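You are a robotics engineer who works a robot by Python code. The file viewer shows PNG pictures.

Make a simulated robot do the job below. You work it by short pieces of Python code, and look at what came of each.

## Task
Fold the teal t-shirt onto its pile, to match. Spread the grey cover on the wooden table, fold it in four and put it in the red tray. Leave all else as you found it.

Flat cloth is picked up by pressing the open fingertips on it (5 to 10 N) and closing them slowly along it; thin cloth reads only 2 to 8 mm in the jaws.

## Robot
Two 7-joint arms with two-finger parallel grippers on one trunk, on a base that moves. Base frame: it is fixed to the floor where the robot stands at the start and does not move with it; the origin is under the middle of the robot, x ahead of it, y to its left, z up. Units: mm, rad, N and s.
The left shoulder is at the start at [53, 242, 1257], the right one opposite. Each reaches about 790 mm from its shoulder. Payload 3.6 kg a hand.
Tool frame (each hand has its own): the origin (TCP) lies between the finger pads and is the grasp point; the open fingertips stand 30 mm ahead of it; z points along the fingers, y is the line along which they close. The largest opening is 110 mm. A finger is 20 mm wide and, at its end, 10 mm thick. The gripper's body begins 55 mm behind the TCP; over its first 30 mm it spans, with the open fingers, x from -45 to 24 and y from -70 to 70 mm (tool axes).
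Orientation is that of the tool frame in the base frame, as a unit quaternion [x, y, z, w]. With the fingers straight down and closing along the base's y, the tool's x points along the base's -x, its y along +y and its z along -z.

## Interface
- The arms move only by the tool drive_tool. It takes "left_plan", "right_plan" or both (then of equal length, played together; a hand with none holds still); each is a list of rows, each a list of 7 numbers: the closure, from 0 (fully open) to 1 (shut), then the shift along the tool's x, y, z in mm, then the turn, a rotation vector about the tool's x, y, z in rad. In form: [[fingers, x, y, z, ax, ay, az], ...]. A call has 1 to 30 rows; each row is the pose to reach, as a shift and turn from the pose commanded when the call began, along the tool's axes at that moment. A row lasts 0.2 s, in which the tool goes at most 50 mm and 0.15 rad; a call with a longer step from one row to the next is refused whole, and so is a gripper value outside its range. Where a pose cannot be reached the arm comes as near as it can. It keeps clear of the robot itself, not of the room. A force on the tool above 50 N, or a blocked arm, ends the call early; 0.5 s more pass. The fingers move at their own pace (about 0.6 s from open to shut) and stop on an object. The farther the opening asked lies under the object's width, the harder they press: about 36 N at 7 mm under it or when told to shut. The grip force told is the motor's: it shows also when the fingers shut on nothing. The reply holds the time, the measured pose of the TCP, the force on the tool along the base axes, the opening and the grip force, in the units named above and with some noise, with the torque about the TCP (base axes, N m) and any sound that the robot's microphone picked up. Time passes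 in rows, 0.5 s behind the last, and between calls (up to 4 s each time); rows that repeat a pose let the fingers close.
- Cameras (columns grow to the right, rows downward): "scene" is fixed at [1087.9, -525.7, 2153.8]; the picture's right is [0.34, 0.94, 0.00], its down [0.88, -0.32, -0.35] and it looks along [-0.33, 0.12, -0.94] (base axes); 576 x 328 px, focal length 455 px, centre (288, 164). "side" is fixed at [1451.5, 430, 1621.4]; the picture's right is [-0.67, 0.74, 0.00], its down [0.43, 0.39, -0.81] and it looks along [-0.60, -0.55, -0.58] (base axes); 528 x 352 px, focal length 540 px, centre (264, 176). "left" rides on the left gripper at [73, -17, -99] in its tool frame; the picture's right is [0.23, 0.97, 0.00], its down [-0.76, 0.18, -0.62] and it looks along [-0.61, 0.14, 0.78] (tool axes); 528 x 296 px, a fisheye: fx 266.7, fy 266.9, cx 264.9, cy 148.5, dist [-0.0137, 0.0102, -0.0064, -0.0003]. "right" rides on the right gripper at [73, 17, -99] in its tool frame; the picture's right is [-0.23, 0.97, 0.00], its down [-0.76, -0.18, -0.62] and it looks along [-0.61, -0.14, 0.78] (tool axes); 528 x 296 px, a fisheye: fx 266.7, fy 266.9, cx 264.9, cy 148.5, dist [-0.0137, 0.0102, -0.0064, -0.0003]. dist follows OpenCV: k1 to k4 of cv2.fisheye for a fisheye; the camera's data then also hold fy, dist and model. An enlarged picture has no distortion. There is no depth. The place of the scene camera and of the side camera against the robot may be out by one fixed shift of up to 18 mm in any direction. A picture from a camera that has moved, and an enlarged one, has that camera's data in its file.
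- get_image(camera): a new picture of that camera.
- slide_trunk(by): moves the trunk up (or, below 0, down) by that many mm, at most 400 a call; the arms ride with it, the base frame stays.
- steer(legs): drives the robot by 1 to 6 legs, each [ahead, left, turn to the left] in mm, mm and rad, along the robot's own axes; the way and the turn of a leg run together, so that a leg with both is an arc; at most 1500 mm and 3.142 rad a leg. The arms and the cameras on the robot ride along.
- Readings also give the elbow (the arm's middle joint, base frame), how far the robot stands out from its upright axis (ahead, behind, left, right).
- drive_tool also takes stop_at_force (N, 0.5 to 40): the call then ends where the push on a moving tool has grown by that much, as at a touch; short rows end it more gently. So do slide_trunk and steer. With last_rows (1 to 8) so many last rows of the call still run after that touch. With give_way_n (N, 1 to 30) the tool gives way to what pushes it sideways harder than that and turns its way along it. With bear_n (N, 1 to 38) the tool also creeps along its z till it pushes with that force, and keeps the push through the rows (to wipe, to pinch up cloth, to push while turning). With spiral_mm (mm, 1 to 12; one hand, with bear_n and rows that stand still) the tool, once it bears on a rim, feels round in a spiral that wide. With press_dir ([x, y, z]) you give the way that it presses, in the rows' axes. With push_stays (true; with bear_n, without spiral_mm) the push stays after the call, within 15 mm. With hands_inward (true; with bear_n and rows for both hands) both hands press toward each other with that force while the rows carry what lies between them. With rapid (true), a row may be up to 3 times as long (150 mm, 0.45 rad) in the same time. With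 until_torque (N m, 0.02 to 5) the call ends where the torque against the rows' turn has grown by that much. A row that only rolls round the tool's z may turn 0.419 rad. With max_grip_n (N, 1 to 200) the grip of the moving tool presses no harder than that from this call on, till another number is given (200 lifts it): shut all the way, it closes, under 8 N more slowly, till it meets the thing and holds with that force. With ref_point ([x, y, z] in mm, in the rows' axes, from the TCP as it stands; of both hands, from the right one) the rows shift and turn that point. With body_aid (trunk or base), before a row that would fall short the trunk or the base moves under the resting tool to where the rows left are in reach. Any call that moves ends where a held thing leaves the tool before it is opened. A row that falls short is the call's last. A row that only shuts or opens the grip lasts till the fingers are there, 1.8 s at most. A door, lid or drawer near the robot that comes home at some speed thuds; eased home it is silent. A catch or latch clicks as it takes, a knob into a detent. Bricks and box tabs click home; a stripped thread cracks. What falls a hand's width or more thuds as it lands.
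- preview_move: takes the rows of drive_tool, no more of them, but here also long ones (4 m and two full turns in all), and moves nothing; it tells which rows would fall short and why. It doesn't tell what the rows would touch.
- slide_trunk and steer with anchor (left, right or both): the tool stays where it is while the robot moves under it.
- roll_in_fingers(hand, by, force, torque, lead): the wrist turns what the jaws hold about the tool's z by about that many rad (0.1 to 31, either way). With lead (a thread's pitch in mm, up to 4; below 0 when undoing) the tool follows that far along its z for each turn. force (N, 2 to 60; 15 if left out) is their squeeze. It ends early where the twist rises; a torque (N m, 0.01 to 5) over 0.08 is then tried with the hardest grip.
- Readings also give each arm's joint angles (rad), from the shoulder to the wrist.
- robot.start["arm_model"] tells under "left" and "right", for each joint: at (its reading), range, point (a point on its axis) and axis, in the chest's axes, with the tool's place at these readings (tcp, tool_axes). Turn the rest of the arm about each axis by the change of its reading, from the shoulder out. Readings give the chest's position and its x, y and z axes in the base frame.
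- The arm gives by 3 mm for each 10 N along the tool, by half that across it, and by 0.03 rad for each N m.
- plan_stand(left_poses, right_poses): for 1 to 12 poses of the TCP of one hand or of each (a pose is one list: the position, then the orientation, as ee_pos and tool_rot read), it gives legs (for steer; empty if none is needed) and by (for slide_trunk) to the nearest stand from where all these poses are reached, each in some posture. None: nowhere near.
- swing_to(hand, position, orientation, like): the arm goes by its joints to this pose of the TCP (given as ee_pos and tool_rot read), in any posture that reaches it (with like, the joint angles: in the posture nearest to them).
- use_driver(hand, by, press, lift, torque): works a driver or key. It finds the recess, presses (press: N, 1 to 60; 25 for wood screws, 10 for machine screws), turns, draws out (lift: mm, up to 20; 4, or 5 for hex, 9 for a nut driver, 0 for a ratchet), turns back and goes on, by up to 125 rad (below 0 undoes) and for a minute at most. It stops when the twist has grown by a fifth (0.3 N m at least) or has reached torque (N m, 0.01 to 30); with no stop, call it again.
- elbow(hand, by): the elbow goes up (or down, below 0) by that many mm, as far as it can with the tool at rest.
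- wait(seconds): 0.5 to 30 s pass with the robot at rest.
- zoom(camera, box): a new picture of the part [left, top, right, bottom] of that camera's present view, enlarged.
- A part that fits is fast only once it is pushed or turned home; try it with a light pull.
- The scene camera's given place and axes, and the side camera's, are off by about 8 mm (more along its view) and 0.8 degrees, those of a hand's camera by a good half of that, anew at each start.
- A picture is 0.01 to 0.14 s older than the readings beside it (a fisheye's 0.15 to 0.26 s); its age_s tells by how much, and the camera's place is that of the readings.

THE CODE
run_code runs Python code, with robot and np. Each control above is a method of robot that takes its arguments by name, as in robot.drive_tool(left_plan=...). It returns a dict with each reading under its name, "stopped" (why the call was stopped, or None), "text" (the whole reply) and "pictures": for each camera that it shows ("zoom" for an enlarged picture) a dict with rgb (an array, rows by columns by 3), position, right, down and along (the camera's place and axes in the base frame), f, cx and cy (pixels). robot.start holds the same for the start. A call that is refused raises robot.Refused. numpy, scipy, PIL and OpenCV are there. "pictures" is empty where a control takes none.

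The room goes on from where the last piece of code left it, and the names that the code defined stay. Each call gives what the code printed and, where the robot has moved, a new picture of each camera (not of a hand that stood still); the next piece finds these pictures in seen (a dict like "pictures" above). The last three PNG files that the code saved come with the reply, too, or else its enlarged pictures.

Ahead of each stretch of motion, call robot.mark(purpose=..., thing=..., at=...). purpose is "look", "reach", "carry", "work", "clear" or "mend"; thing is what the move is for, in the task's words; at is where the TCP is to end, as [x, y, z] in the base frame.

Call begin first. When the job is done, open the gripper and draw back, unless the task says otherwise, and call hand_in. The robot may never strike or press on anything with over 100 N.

Request:
begin()

```text
The code runs in /workdir/runs/start0.
time_s: 0.0
left_ee_pos: [395.0, 112.3, 987.5]
left_tool_rot: [-0.002, 1.0, 0.001, -0.003]
left_wrist_force: [0.0, 0.0, 0.0]
left_moment: [0.0, 0.0, 0.0]
left_grip_width: 110.0
left_finger_force: 0.0
left_joint angles: [1.358, 0.586, -1.48, 1.993, 1.955, -1.96, 2.035]
left_elbow: [317.0, 389.9, 1177.0]
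right_ee_pos: [367.4, -180.7, 1031.0]
right_tool_rot: [-0.002, 1.0, -0.002, -0.001]
right_wrist_force: [0.0, 0.0, 0.0]
right_moment: [0.0, 0.0, 0.0]
right_grip_width: 110.0
right_finger_force: 0.1
right_joint angles: [1.363, 0.833, -1.358, 2.21, -2.442, 2.075, -2.503]
right_elbow: [275.0, -452.8, 1194.9]
trunk travel left (down, up): [-372.0, 391.0]
robot x, y, heading: [-3.0, 2.2, -0.001]
stands out: [450.0, 270.0, 450.0, 520.0]
chest position: [33.3, 0.0, 1258.3]
chest axes: [[0.9958, 0.0, -0.0913], [0.0, 1.0, 0.0], [0.0913, 0.0, 0.9958]]
at 0 s; pictures: scene, right, left, side
```

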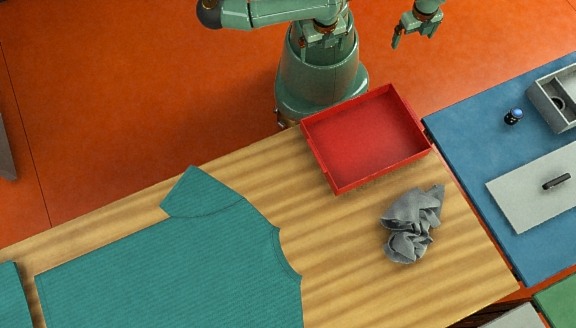

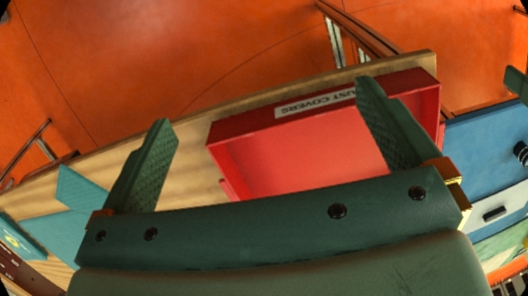

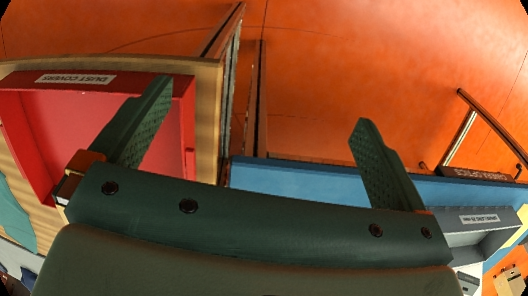

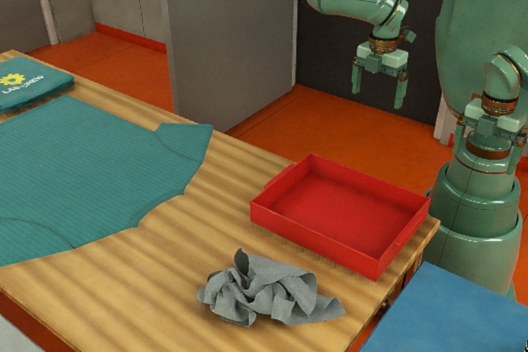

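```python
import numpy as np, cv2
from PIL import Image
print(robot.start.keys())
for k,v in robot.start['pictures'].items():
    print(k,{a:(b if a!='rgb' else b.shape) for a,b in v.items()})
print(robot.start['arm_model'])
for c in ['scene','side']:
    im=robot.start['pictures'][c]['rgb']
    Image.fromarray(im).resize((im.shape[1]*3,im.shape[0]*3),Image.LANCZOS).save(f'{c}3.png')
```

```text
dict_keys(['stopped', 'text', 'time_s', 'left_ee_pos', 'left_tool_rot', 'left_wrist_force', 'left_moment', 'left_grip_width', 'left_finger_force', 'left_joint angles', 'left_elbow', 'right_ee_pos', 'right_tool_rot', 'right_wrist_force', 'right_moment', 'right_grip_width', 'right_finger_force', 'right_joint angles', 'right_elbow', 'trunk travel left (down, up)', 'robot x, y, heading', 'stands out', 'chest position', 'chest axes', 'pictures', 'arm_model'])
scene {'position': array([1087.9, -525.7, 2153.8]), 'right': array([0.3436, 0.9391, 0.    ]), 'down': array([ 0.8805, -0.3222, -0.3477]), 'along': array([-0.3265,  0.1195, -0.9376]), 'f': 455.2, 'cx': 288.0, 'cy': 164.0, 'age_s': 0.04, 'rgb': (328, 576, 3)}
right {'position': array([ 295. , -164.4, 1129.7]), 'right': array([ 0.2231,  0.9747, -0.0044]), 'down': array([ 0.7624, -0.1717,  0.624 ]), 'along': array([ 0.6075, -0.1425, -0.7814]), 'f': 266.7, 'cx': 264.9, 'cy': 148.5, 'fy': 266.9, 'dist': array([-0.0137,  0.0102, -0.0064, -0.0003]), 'model': 'fisheye', 'age_s': 0.196, 'rgb': (296, 528, 3)}
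left {'position': array([ 323. ,   94.9, 1086.1]), 'right': array([-0.2307,  0.973 ,  0.0026]), 'down': array([0.765 , 0.1798, 0.6184]), 'along': array([ 0.6013,  0.1446, -0.7859]), 'f': 266.7, 'cx': 264.9, 'cy': 148.5, 'fy': 266.9, 'dist': array([-0.0137,  0.0102, -0.0064, -0.0003]), 'model': 'fisheye', 'age_s': 0.178, 'rgb': (296, 528, 3)}
side {'position': array([1451.5,  430. , 1621.4]), 'right': array([-0.67  ,  0.7424,  0.    ]), 'down': array([ 0.4316,  0.3895, -0.8137]), 'along': array([-0.6041, -0.5451, -0.5813]), 'f': 539.7, 'cx': 264.0, 'cy': 176.0, 'age_s': 0.041, 'rgb': (352, 528, 3)}
{'left': {'at': [1.35734, 0.58678, -1.47969, 1.99282, 1.95529, -1.96018, 2.0347], 'range': [[-1.15192, 2.96706], [-0.40143, 2.56563], [-2.56563, 2.56563], [0.03491, 2.51327], [-2.86234, 2.86234], [-2.86234, 2.86234], [-3.00197, 3.00197]], 'point': [[19.4, 173.7, 0.2], [19.4, 241.8, 0.2], [95.6, 293.6, -16.3], [289.6, 390.3, -55.5], [334.1, 304.5, -56.2], [368.5, 111.9, -47.0], [373.2, 112.1, -101.8]], 'axis': [[0.0, -1.0, 0.0], [0.2114, 0.0, 0.9774], [-0.8139, -0.5536, 0.1761], [-0.1613, -0.0758, -0.984], [-0.1758, 0.9833, -0.0469], [-0.815, 0.3837, 0.4342], [-0.084, -0.0025, 0.9965]], 'slides': [False, False, False, False, False, False, False], 'tcp': [384.5, 112.4, -236.4], 'tool_axes': [[-0.9965, -0.0033, -0.084], [-0.0035, 1.0, 0.0022], [0.084, 0.0025, -0.9965]]}, 'right': {'at': [1.36258, 0.83322, -1.35787, 2.20994, -2.44137, 2.0752, -2.50245], 'range': [[-1.15192, 2.96706], [-0.40143, 2.56563], [-2.56563, 2.56563], [0.03491, 2.51327], [-2.86234, 2.86234], [-2.86234, 2.86234], [-3.00197, 3.00197]], 'point': [[19.4, -173.6, 0.2], [19.4, -241.7, 0.2], [81.0, -310.9, -12.7], [246.6, -453.4, -41.4], [294.5, -370.0, -31.7], [335.7, -180.2, -6.5], [340.7, -180.4, -61.2]], 'axis':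 [[0.0, -1.0, 0.0], [-0.2062, 0.0, -0.9785], [0.658, -0.7402, -0.1387], [0.0485, -0.1421, 0.9887], [0.2106, 0.969, 0.1289], [-0.4717, 0.6914, -0.5472], [0.0906, -0.0029, -0.9959]], 'slides': [False, False, False, False, False, False, False], 'tcp': [352.9, -180.8, -195.7], 'tool_axes': [[-0.9959, -0.004, -0.0906], [-0.0037, 1.0, -0.0033], [0.0906, -0.0029, -0.9959]]}}
at 0 s; pictures: scene3.png, side3.png
```

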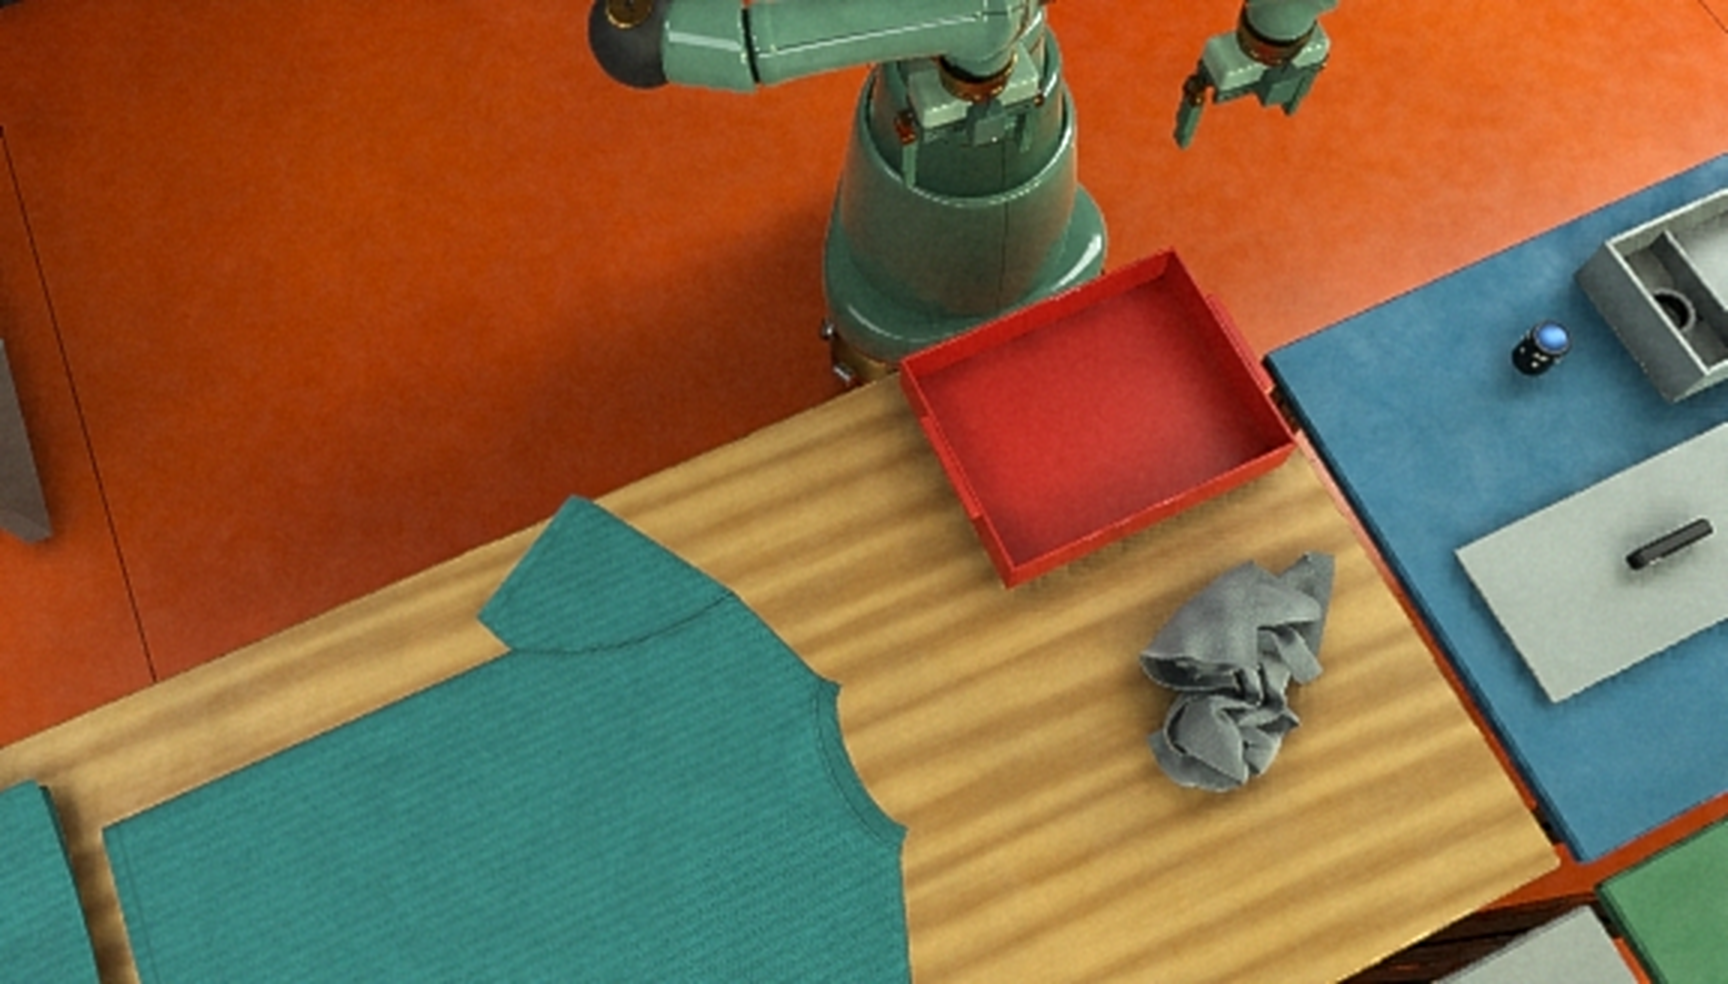

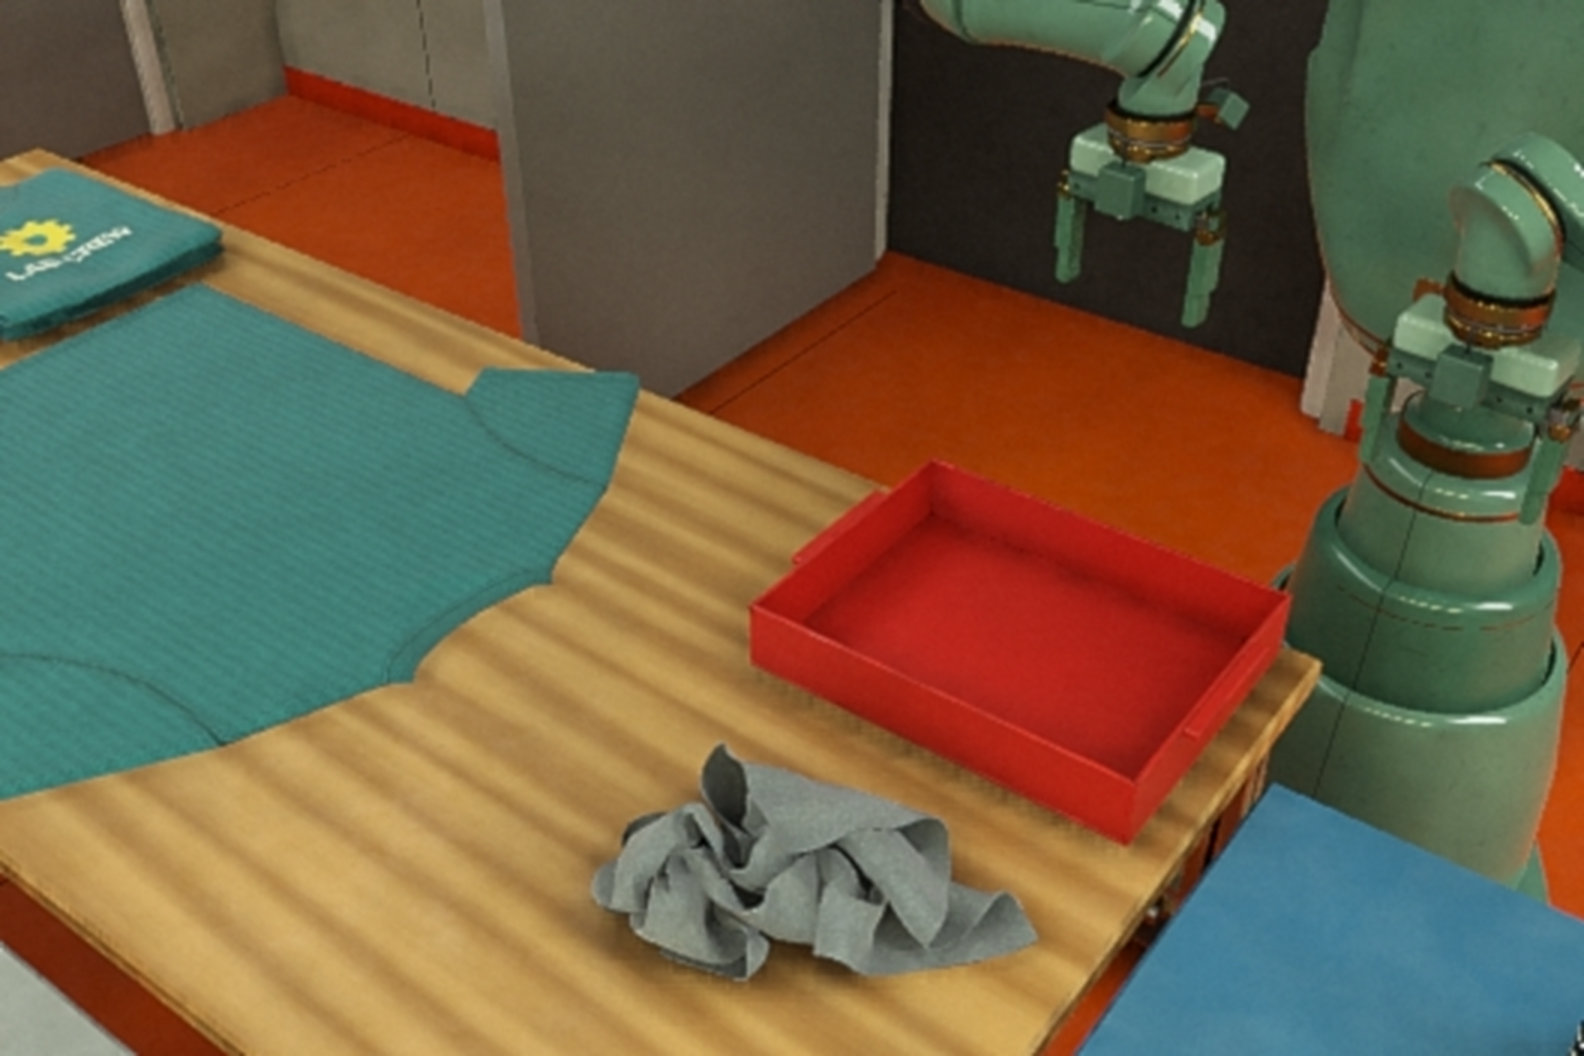

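```python
def ray(p,u,v):
    if p.get('model')=='fisheye':
        K=np.array([[p['f'],0,p['cx']],[0,p['fy'],p['cy']],[0,0,1]])
        x,y=cv2.fisheye.undistortPoints(np.array([[[u,v]]],float),K,np.array(p['dist'],float))[0,0]
    else:
        x=(u-p['cx'])/p['f']; y=(v-p['cy'])/p.get('fy',p['f'])
    d=np.array(p['along'])+x*np.array(p['right'])+y*np.array(p['down'])
    return np.array(p['position'],float),d/np.linalg.norm(d)
def hit(p,u,v,z):
    o,d=ray(p,u,v); return o+d*(z-o[2])/d[2]
def tri(*obs):
    A=np.zeros((3,3));b=np.zeros(3);rs=[]
    for p,u,v in obs:
        o,d=ray(p,u,v);M=np.eye(3)-np.outer(d,d);A+=M;b+=M@o;rs.append((o,M))
    X=np.linalg.solve(A,b)
    return X.round(1),[round(float(np.linalg.norm(M@(X-o))),1) for o,M in rs]
def proj(p,X):
    X=np.atleast_2d(np.array(X,float))-np.array(p['position'])
    c=np.stack([X@np.array(p['right']),X@np.array(p['down']),X@np.array(p['along'])],-1)
    if p.get('model')=='fisheye':
        r=np.hypot(c[:,0],c[:,1]);th=np.arctan2(r,c[:,2]);k=p['dist']
        td=th*(1+k[0]*th**2+k[1]*th**4+k[2]*th**6+k[3]*th**8)
        s=td/np.maximum(r,1e-9)
        uv=np.stack([p['cx']+p['f']*c[:,0]*s,p['cy']+p['fy']*c[:,1]*s],-1)
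        uv[th>1.45]=-1000
        return uv
    uv=np.stack([p['cx']+p['f']*c[:,0]/c[:,2],p['cy']+p.get('fy',p['f'])*c[:,1]/c[:,2]],-1)
    uv[c[:,2]<=0]=-1000
    return uv
S=robot.start['pictures']['scene'];D=robot.start['pictures']['side']
pairs={'sleeve tip':((577,495),(638,375)),'sleeve low':((478,617),(482,368)),'armpit':((511,650),(466,394)),'hem near':((104,829),(200,284)),'neck near':((839,684),(552,583)),'neck far':((906,828),(414,681)),'shoulder':((736,592),(607,483)),
'tray a':((902,363),(934,461)),'tray b':((1172,250),(1290,594)),'tray c':((1295,441),(1136,783)),'tray d':((1010,586),(751,605)),'blue':((1265,357),(1275,784)),'pile':((40,783),(222,232))}
for k,(a,b) in pairs.items():
    print(k,tri((S,a[0]/3,a[1]/3),(D,b[0]/3,b[1]/3)))
z=robot.zoom(camera='side',box=[0,40,100,125]);Zp=z['pictures']['zoom'];print({a:(b if a!='rgb' else b.shape) for a,b in Zp.items()})
z=robot.zoom(camera='scene',box=[365,170,465,275])
z=robot.zoom(camera='side',box=[185,235,360,340])
```

```text
sleeve tip (array([ 508.9, -636.6,  797.4]), [5.8, 5.8])
sleeve low (array([ 601.5, -769.3,  794.2]), [5.7, 5.7])
armpit (array([ 643.7, -746.2,  790.6]), [7.8, 7.8])
hem near (array([  681.2, -1170.3,   783.4]), [4.7, 4.7])
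neck near (array([ 793.3, -443.7,  794.2]), [7.3, 7.3])
neck far (array([ 948. , -430.1,  793.4]), [8.6, 8.6])
shoulder (array([ 668.2, -511.1,  802. ]), [7.3, 7.3])
tray a (array([ 505.3, -267.7,  852.4]), [7.7, 7.7])
tray b (array([482.1,  54.8, 860.6]), [9.0, 9.0])
tray c (array([731.2,  78. , 860.2]), [6.7, 6.7])
tray d (array([ 764.8, -249.8,  852.6]), [14.7, 14.7])
blue (array([610.6, 122.7, 798.8]), [9.8, 9.8])
pile (array([  624.6, -1205.8,   815.8]), [5.8, 5.8])
{'position': array([1451.5,  430. , 1621.4]), 'right': array([-0.67  ,  0.7424,  0.    ]), 'down': array([ 0.4316,  0.3895, -0.8137]), 'along': array([-0.6041, -0.5451, -0.5813]), 'f': 2234.8, 'cx': 1093.3, 'cy': 563.2, 'age_s': 0.041, 'rgb': (352, 528, 3)}
at 0 s; pictures: 002_zoom.png, 003_zoom.png, 004_zoom.png
```

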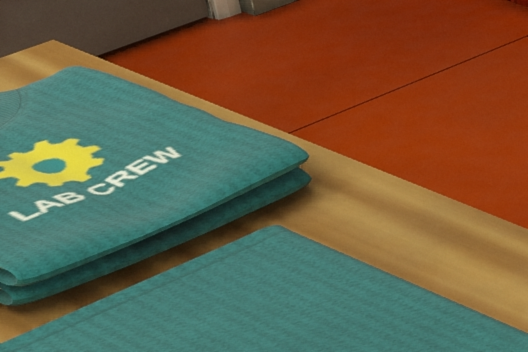

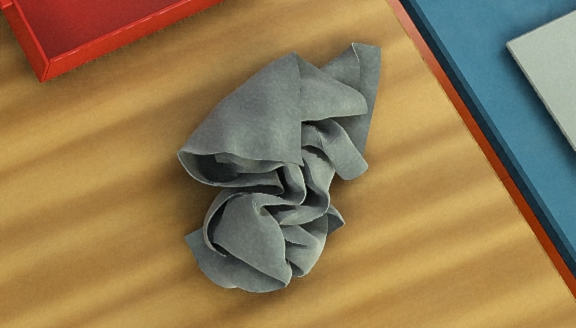

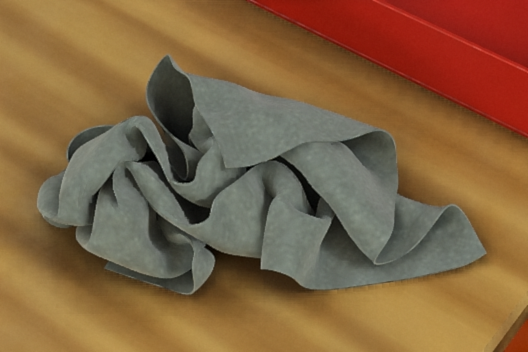

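```python
def ortho(p,z,xr=(400,1400),yr=(-1650,200),s=0.8,grid=100,name=None):
    # up = +x, left = +y
    xs=np.arange(xr[1],xr[0],-1/s);ys=np.arange(yr[1],yr[0],-1/s)
    X,Y=np.meshgrid(xs,ys,indexing='ij')
    uv=proj(p,np.stack([X.ravel(),Y.ravel(),np.full(X.size,z)],-1)).astype(np.float32)
    im=cv2.remap(p['rgb'],uv[:,0].reshape(X.shape),uv[:,1].reshape(X.shape),cv2.INTER_CUBIC)
    if grid: im=drawgrid(im,xr,yr,s,grid)
    if name: Image.fromarray(im).save(name)
    return im
def drawgrid(im,xr,yr,s,grid):
    im=np.ascontiguousarray(im);ov=im.copy()
    for x in range(int(np.ceil(xr[0]/grid))*grid,int(xr[1])+1,grid):
        r=int(round((xr[1]-x)*s));cv2.line(ov,(0,r),(im.shape[1],r),(255,255,255),1)
    for y in range(int(np.ceil(yr[0]/grid))*grid,int(yr[1])+1,grid):
        c=int(round((yr[1]-y)*s));cv2.line(ov,(c,0),(c,im.shape[0]),(255,255,255),1)
    im=cv2.addWeighted(ov,0.3,im,0.7,0)
    for x in range(int(np.ceil(xr[0]/grid))*grid,int(xr[1])+1,grid):
        r=int(round((xr[1]-x)*s));cv2.putText(im,str(x),(2,r-2),0,0.4,(255,255,0),1)
    for y in range(int(np.ceil(yr[0]/grid))*grid,int(yr[1])+1,grid):
        c=int(round((yr[1]-y)*s));cv2.putText(im,str(y),(c+2,12),0,0.4,(255,255,0),1)
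    return im
ortho(S,795,name='os.png');ortho(D,795,name='od.png')
im=robot.start['pictures']['right']['rgb'];Image.fromarray(im).resize((im.shape[1]*3,im.shape[0]*3),Image.LANCZOS).save('r3.png')
```

```text
at 0 s; pictures: os.png, od.png, r3.png
```

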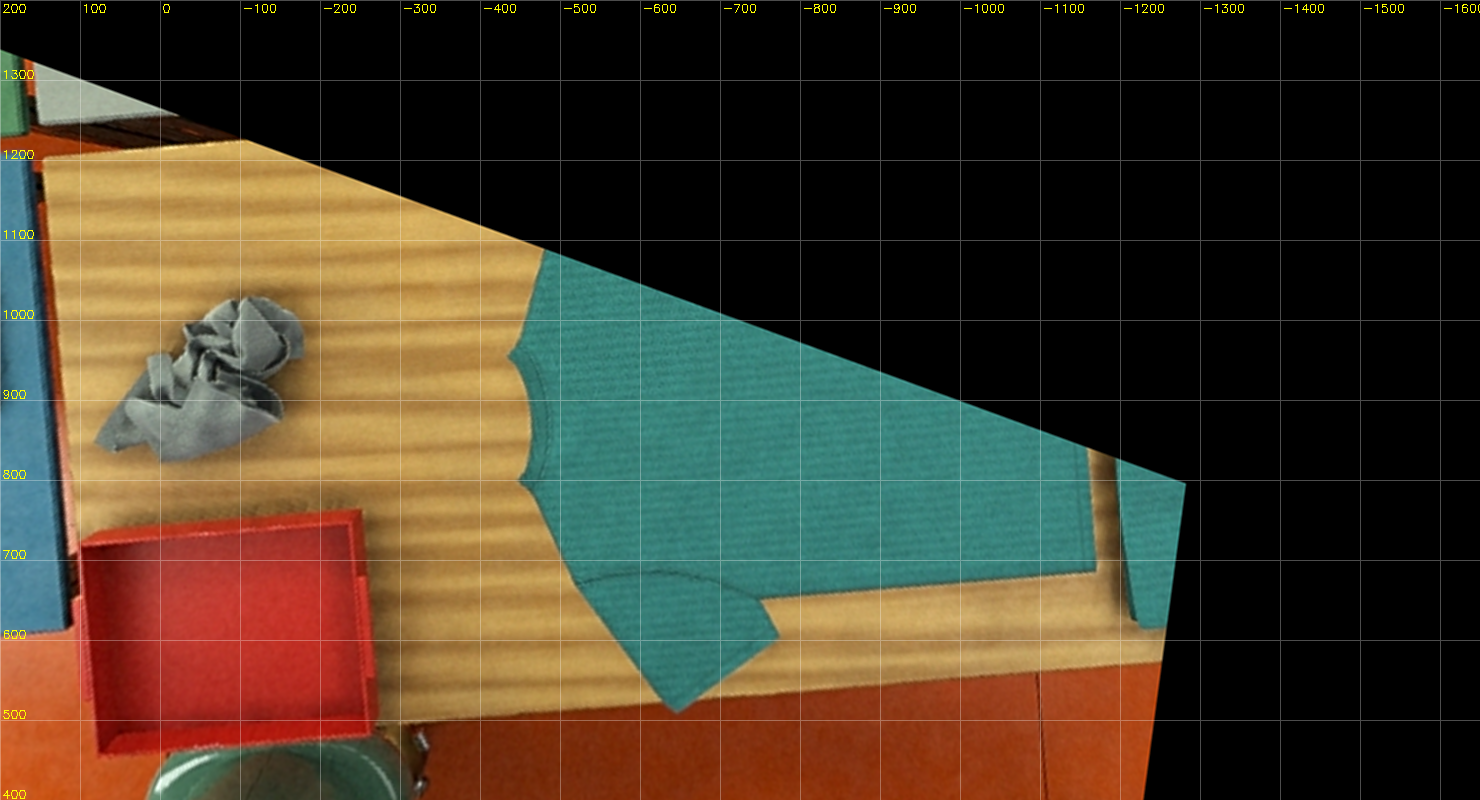

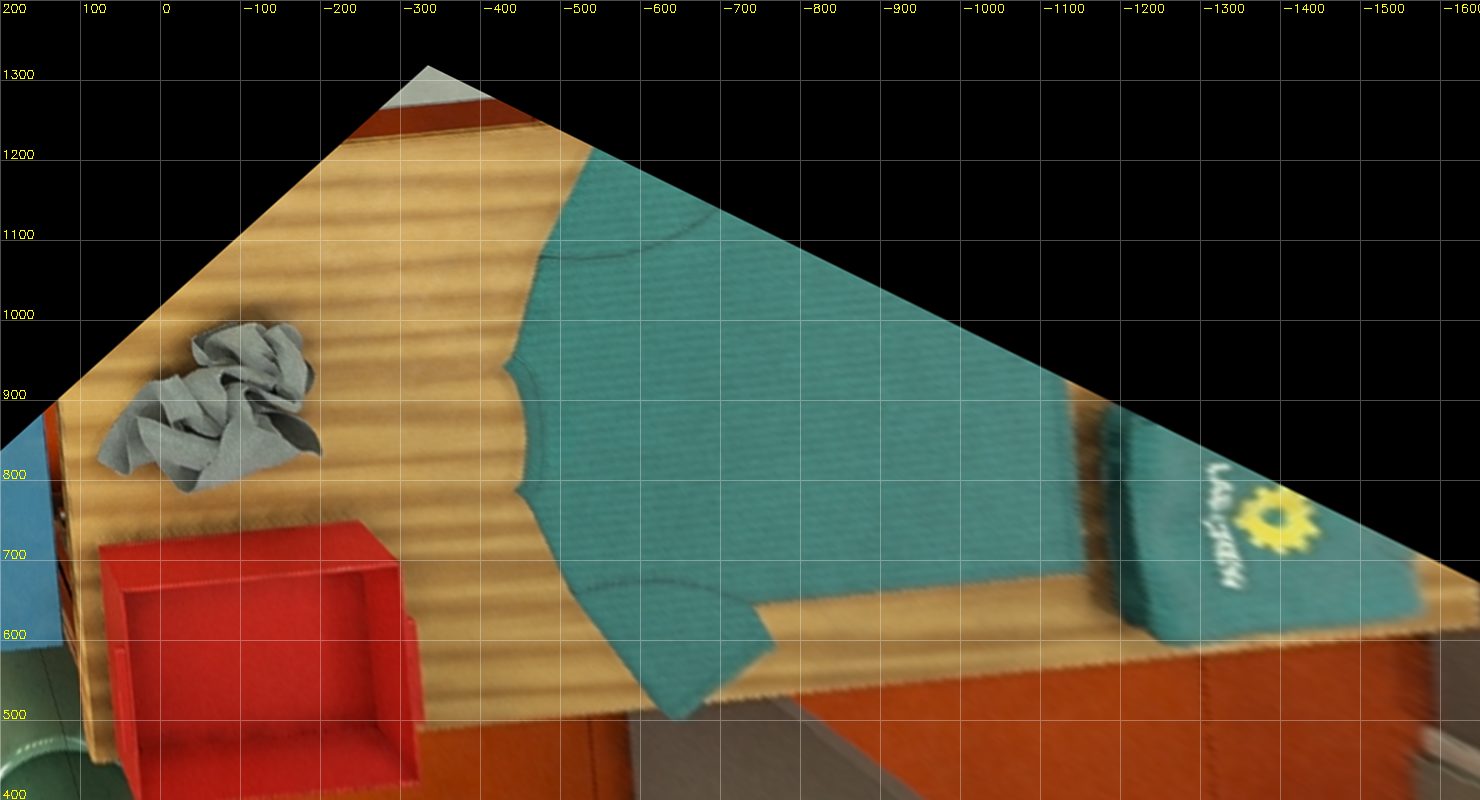

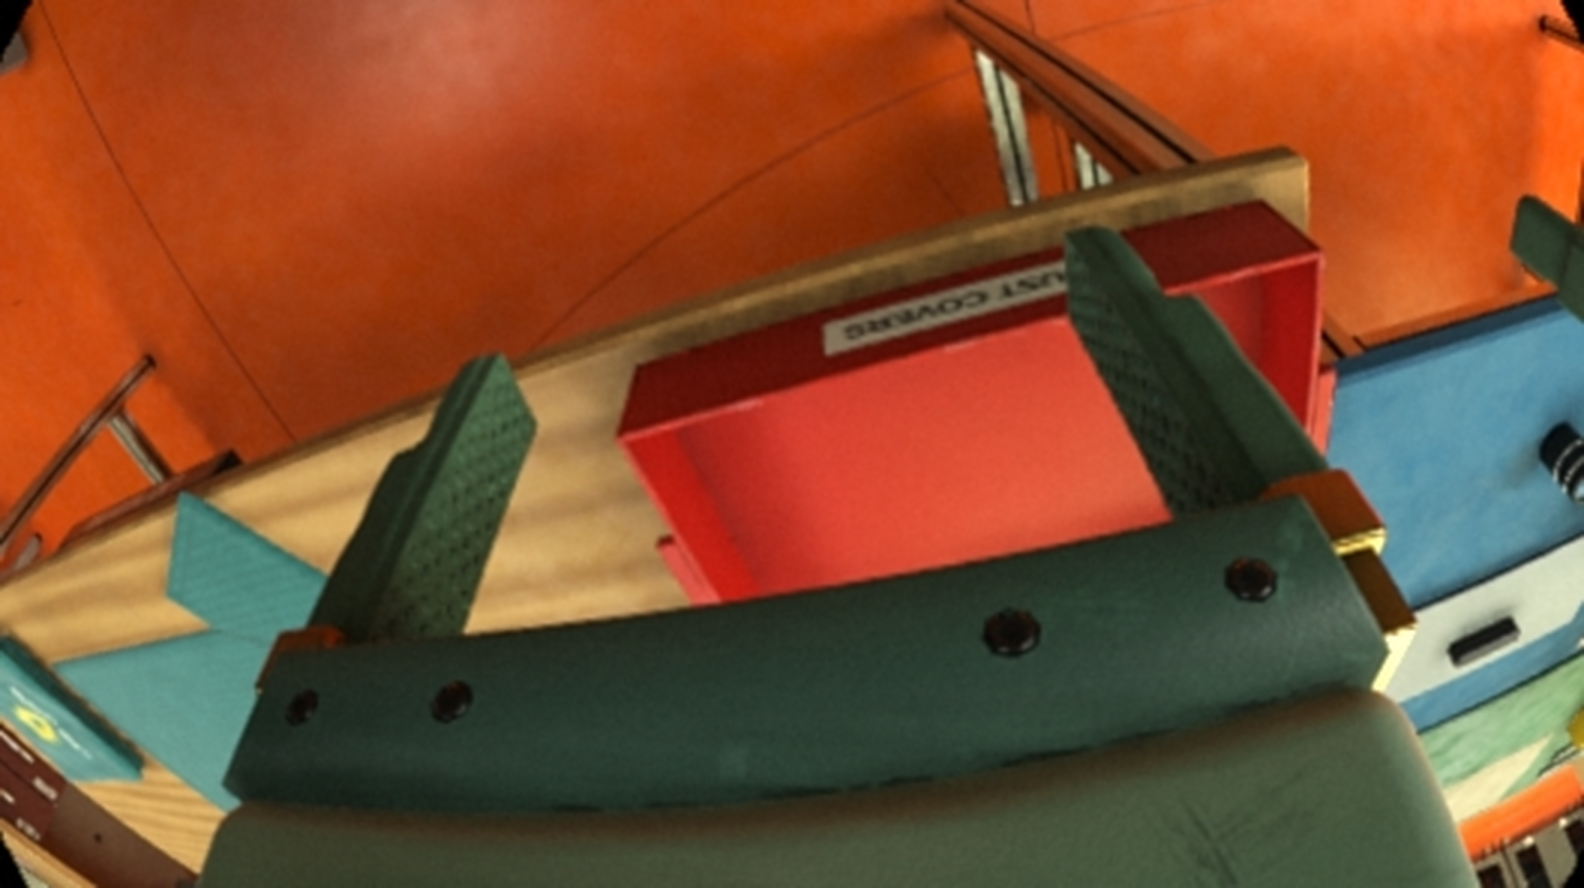

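```python
def zoomsave(cam,box,name,k=2):
    p=robot.zoom(camera=cam,box=box)['pictures']['zoom']
    im=p['rgb'];Image.fromarray(im).resize((int(im.shape[1]*k),int(im.shape[0]*k)),Image.LANCZOS).save(name);return p
Z1=zoomsave('side',[0,55,88,114],'z1.png',2.5)
Z2=zoomsave('right',[0,195,100,280],'z2.png',2.5)
Z3=zoomsave('scene',[0,245,100,328],'z3.png',2.5)
for Z in (Z1,Z2,Z3):print({a:(b if a!='rgb' else b.shape) for a,b in Z.items()})
```

```text
{'position': array([1451.5,  430. , 1621.4]), 'right': array([-0.67  ,  0.7424,  0.    ]), 'down': array([ 0.4316,  0.3895, -0.8137]), 'along': array([-0.6041, -0.5451, -0.5813]), 'f': 3219.7, 'cx': 1575.1, 'cy': 721.9, 'age_s': 0.041, 'rgb': (352, 528, 3)}
{'position': array([ 295. , -164.4, 1129.7]), 'right': array([ 0.2231,  0.9747, -0.0044]), 'down': array([ 0.7624, -0.1717,  0.624 ]), 'along': array([ 0.6075, -0.1425, -0.7814]), 'f': 272.1, 'cx': 583.3, 'cy': -55.7, 'age_s': 0.196, 'rgb': (528, 528, 3)}
{'position': array([1087.9, -525.7, 2153.8]), 'right': array([0.3436, 0.9391, 0.    ]), 'down': array([ 0.8805, -0.3222, -0.3477]), 'along': array([-0.3265,  0.1195, -0.9376]), 'f': 1798.8, 'cx': 1138.1, 'cy': -320.1, 'age_s': 0.04, 'rgb': (328, 576, 3)}
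at 0 s; pictures: z1.png, z2.png, z3.png
```

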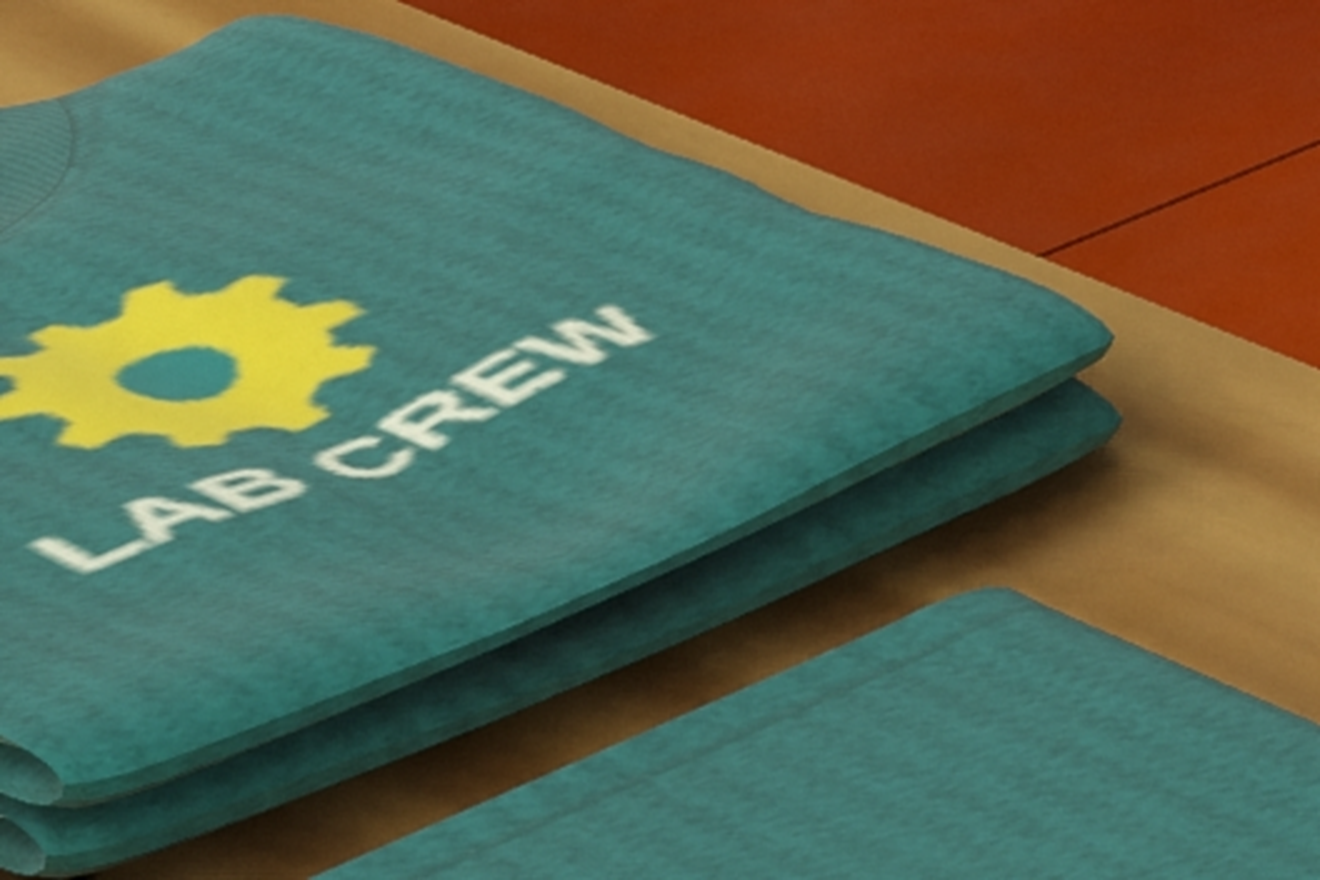

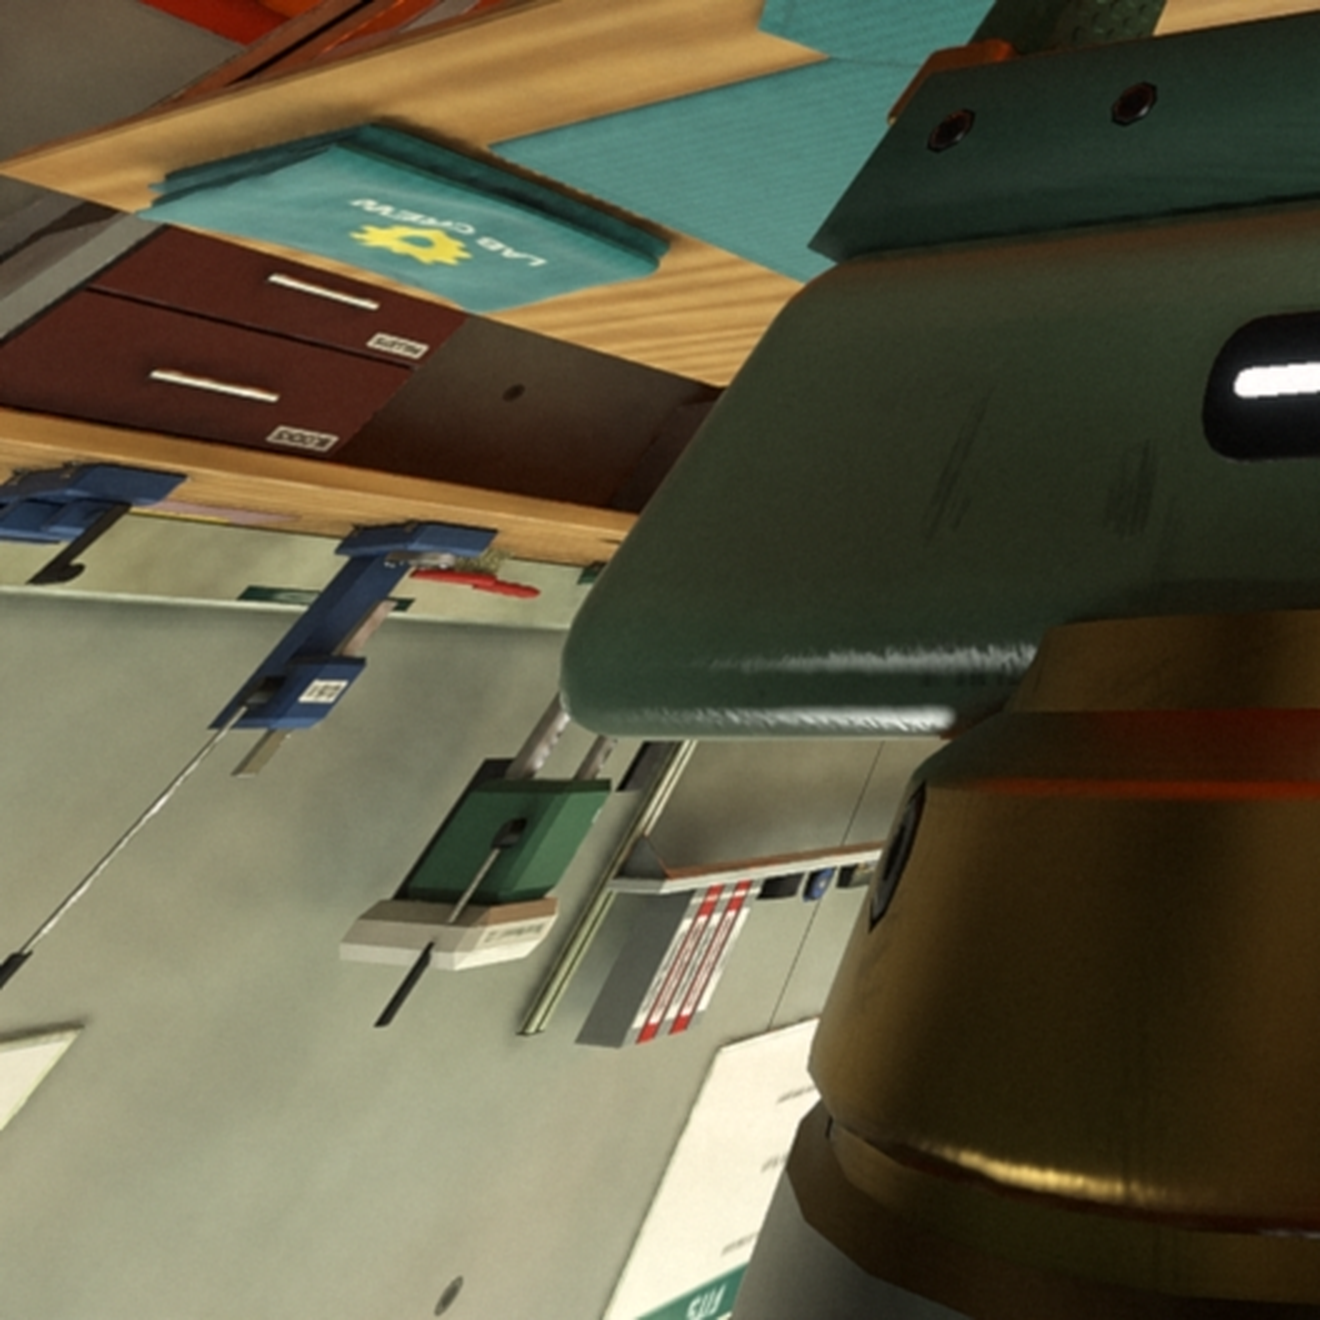

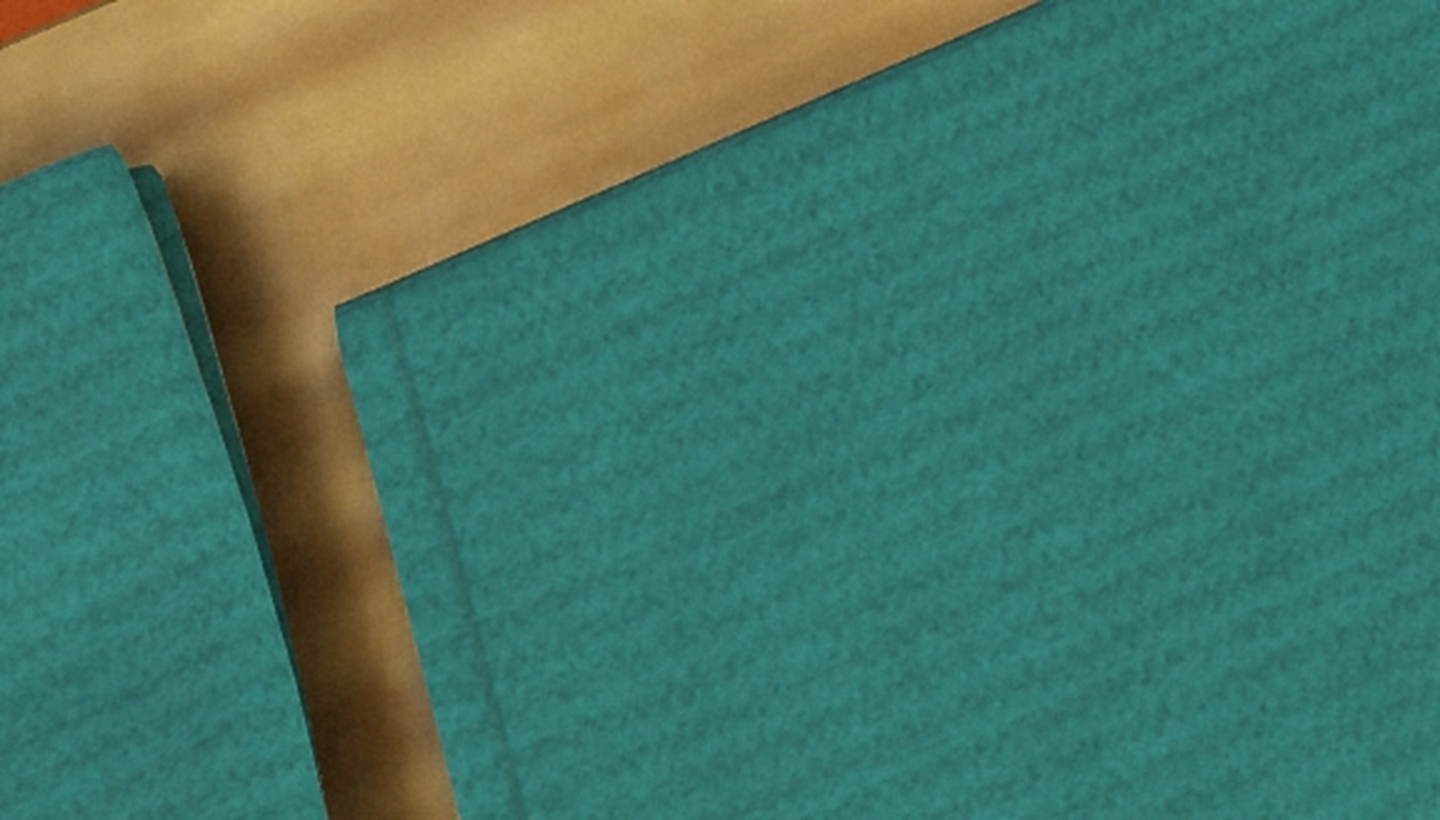

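```python
from scipy.spatial.transform import Rotation as Rot, Slerp
print('pile corners')
for z in (825,835,845):
    print(z,[hit(Z1,u/2.5,v/2.5,z).round() for u,v in [(1112,338),(62,790),(270,15),(177,373)]])
    print(z,[hit(Z2,u/2.5,v/2.5,z).round() for u,v in [(338,145),(660,268),(140,215),(490,312),(412,244)]])
print(tri((Z1,177/2.5,373/2.5),(Z2,412/2.5,244/2.5)))
print(tri((Z1,1112/2.5,338/2.5),(Z2,338/2.5,145/2.5),(Z3,112/2.5,148/2.5)))
print(tri((Z1,1000/2.5,588/2.5),(Z2,490/2.5,147/2.5),(Z3,336/2.5,306/2.5)))
def Rdown(yaw=0.,tilt=0.,roll=0.):
    # fingers down, closing along base y, then tilt (fingers point ahead), then yaw
    return Rot.from_euler('z',yaw)*Rot.from_euler('x',roll)*Rot.from_euler('y',-tilt)*Rot.from_quat([0,1,0,0])
def pose(p,R): return list(map(float,p))+list(map(float,R.as_quat()))
for tilt in (0,0.4,0.7):
  for x in (1000,1100,1200):
    r=robot.plan_stand(left_poses=[pose([x,-520,825],Rdown(0.085,tilt))],right_poses=[pose([x+50,-1100,825],Rdown(0.085,tilt))])
    print(tilt,x,r['text'])
```

```text
pile corners
825 [array([  628., -1182.,   825.]), array([  893., -1153.,   825.]), array([  666., -1499.,   825.]), array([  780., -1324.,   825.])]
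825 [array([  627., -1244.,   825.]), array([  902., -1216.,   825.]), array([  684., -1607.,   825.]), array([  966., -1551.,   825.]), array([  795., -1416.,   825.])]
835 [array([  639., -1162.,   835.]), array([  900., -1133.,   835.]), array([  676., -1475.,   835.]), array([  789., -1302.,   835.])]
835 [array([  616., -1209.,   835.]), array([  882., -1181.,   835.]), array([  671., -1560.,   835.]), array([  944., -1506.,   835.]), array([  778., -1375.,   835.])]
845 [array([  649., -1142.,   845.]), array([  907., -1113.,   845.]), array([  686., -1451.,   845.]), array([  797., -1280.,   845.])]
845 [array([  605., -1173.,   845.]), array([  862., -1147.,   845.]), array([  659., -1512.,   845.]), array([  922., -1460.,   845.]), array([  762., -1334.,   845.])]
(array([  770.9, -1344.3,   829.5]), [13.1, 13.1])
(array([  620.7, -1208.1,   823.8]), [10.7, 11.7, 6.9])
(array([  681.9, -1166. ,   797.6]), [11.2, 11.6, 6.1])
0 1000 legs: [[450.0, -900.0, 0.0]]
by: -100.0
0 1100 legs: None
by: None
0 1200 legs: None
by: None
0.4 1000 legs: [[450.0, -900.0, 0.0]]
by: -100.0
0.4 1100 legs: [[450.0, -900.0, 0.0]]
by: -100.0
0.4 1200 legs: None
by: None
0.7 1000 legs: [[450.0, -900.0, 0.0]]
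by: -100.0
0.7 1100 legs: [[450.0, -900.0, 0.0]]
by: -100.0
0.7 1200 legs: None
by: None
at 0 s; pictures: scene, side
```

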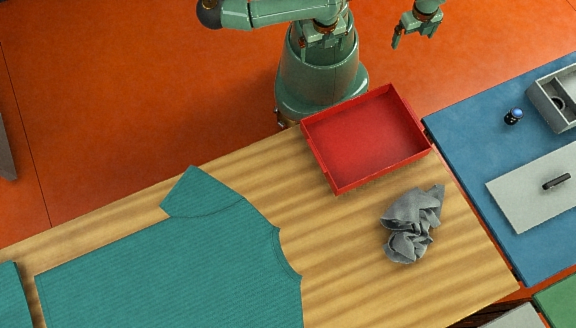

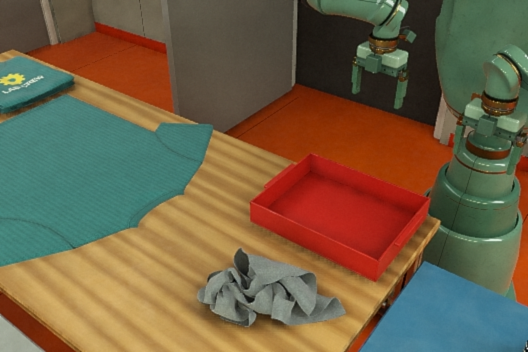

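```python
st=robot.start
def rel(p0,R0,p,R):
    return list(R0.inv().apply(np.array(p,float)-p0))+list((R0.inv()*R).as_rotvec())
p0=np.array(st['left_ee_pos']);R0=Rot.from_quat(st['left_tool_rot'])
for tilt in (0,0.4,0.8):
  for x in (600,700,800,900,1000):
    r=robot.preview_move(left_plan=[[0]+rel(p0,R0,[x,260,825],Rdown(0,tilt))])
    print(tilt,x,r['text'])
print(r.keys())
```

```text
0 600 every row is in reach
0 700 left hand would fall short: row 1 (row 1: the arm is stretched; short by 99.0 mm and 0.0 rad; the last pose is in reach with the trunk moved by -250.0 mm; with body_aid the robot looks for a place from which the rows are in reach)
0 800 left hand would fall short: row 1 (row 1: the arm is stretched; short by 196.0 mm and 0.0 rad; no clear posture reaches the last pose from here; it does with the base 100.0 mm ahead and 0.0 to the left and the trunk moved by -300.0; with body_aid the robot looks for a place from which the rows are in reach)
0 900 left hand would fall short: row 1 (row 1: the arm is stretched; short by 293.0 mm and 0.0 rad; no clear posture reaches the last pose from here; it does with the base 200.0 mm ahead and 0.0 to the left and the trunk moved by -300.0; with body_aid the robot looks for a place from which the rows are in reach)
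0 1000 left hand would fall short: row 1 (row 1: the arm is stretched; short by 390.0 mm and 0.0 rad; no clear posture reaches the last pose from here; it does with the base 300.0 mm ahead and 0.0 to the left and the trunk moved by -300.0; with body_aid the robot looks for a place from which the rows are in reach)
0.4 600 every row is in reach
0.4 700 left hand would fall short: row 1 (row 1: the arm is stretched; short by 33.0 mm and 0.035 rad; the last pose is in reach with the trunk moved by -150.0 mm; with body_aid the robot looks for a place from which the rows are in reach)
0.4 800 left hand would fall short: row 1 (row 1: the arm is stretched; short by 145.0 mm and 0.122 rad; the last pose is in reach with the trunk moved by -300.0 mm; with body_aid the robot looks for a place from which the rows are in reach)
0.4 900 left hand would fall short: row 1 (row 1: the arm is stretched; short by 252.0 mm and 0.192 rad; no clear posture reaches the last pose from here; it does with the base 100.0 mm ahead and 0.0 to the left and the trunk moved by -300.0; with body_aid the robot looks for a place from which the rows are in reach)
0.4 1000 left hand would fall short: row 1 (row 1: the arm is stretched; short by 356.0 mm and 0.227 rad; no clear posture reaches the last pose from here; it does with the base 200.0 mm ahead and 0.0 to the left and the trunk moved by -300.0; with body_aid the robot looks for a place from which the rows are in reach)
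0.8 600 every row is in reach
0.8 700 every row is in reach
0.8 800 left hand would fall short: row 1 (row 1: the arm is stretched; short by 95.0 mm and 0.157 rad; the last pose is in reach with the trunk moved by -200.0 mm; with body_aid the robot looks for a place from which the rows are in reach)
0.8 900 left hand would fall short: row 1 (row 1: the arm is stretched; short by 208.0 mm and 0.297 rad; the last pose is in reach with the trunk moved by -300.0 mm; with body_aid the robot looks for a place from which the rows are in reach)
0.8 1000 left hand would fall short: row 1 (row 1: the arm is stretched; short by 318.0 mm and 0.384 rad; no clear posture reaches the last pose from here; it does with the base 200.0 mm ahead and 0.0 to the left and the trunk moved by -300.0; with body_aid the robot looks for a place from which the rows are in reach)
dict_keys(['stopped', 'text', 'left hand would fall short', 'pictures'])
at 0 s; pictures: scene, side
```

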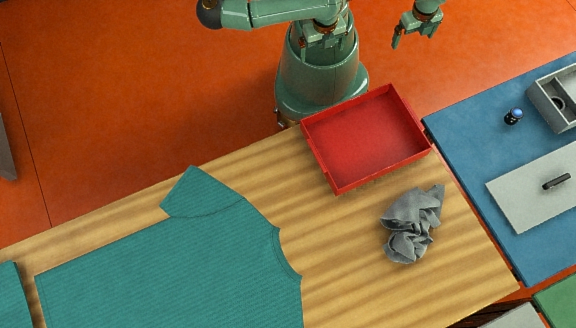

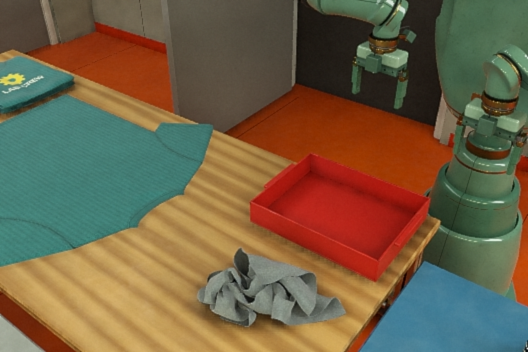

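```python
for nm,p,uv in [('panel scene foot',S,(50,537)),('panel scene foot2',S,(35,543)),('panel up',S,(3,340)),('side foot back',D,(885,258)),('side foot mid',D,(680,398)),('side dark foot',D,(1300,378)),('red skirting',D,(288,95)),('red skirting',D,(497,160))]:
    print(nm,hit(p,uv[0]/3,uv[1]/3,0).round())
ortho(S,0,xr=(-1000,1000),yr=(-2400,800),s=0.4,grid=200,name='os.png');ortho(D,0,xr=(-1600,1000),yr=(-3400,800),s=0.33,grid=200,name='od.png')
Zw=robot.zoom(camera='right',box=[0,0,264,200])['pictures']['zoom'];Image.fromarray(Zw['rgb']).resize((1056,int(1056*Zw['rgb'].shape[0]/Zw['rgb'].shape[1]))).save('z1.png')
```

```text
panel scene foot [  -52. -1549.     0.]
panel scene foot2 [  -50. -1574.     0.]
panel up [ -448. -1572.     0.]
side foot back [-1149. -1635.     0.]
side foot mid [ -410. -1543.     0.]
side dark foot [-1286.  -686.     0.]
red skirting [ -826. -3495.     0.]
red skirting [ -922. -2715.     0.]
at 0 s; pictures: os.png, od.png, z1.png
```

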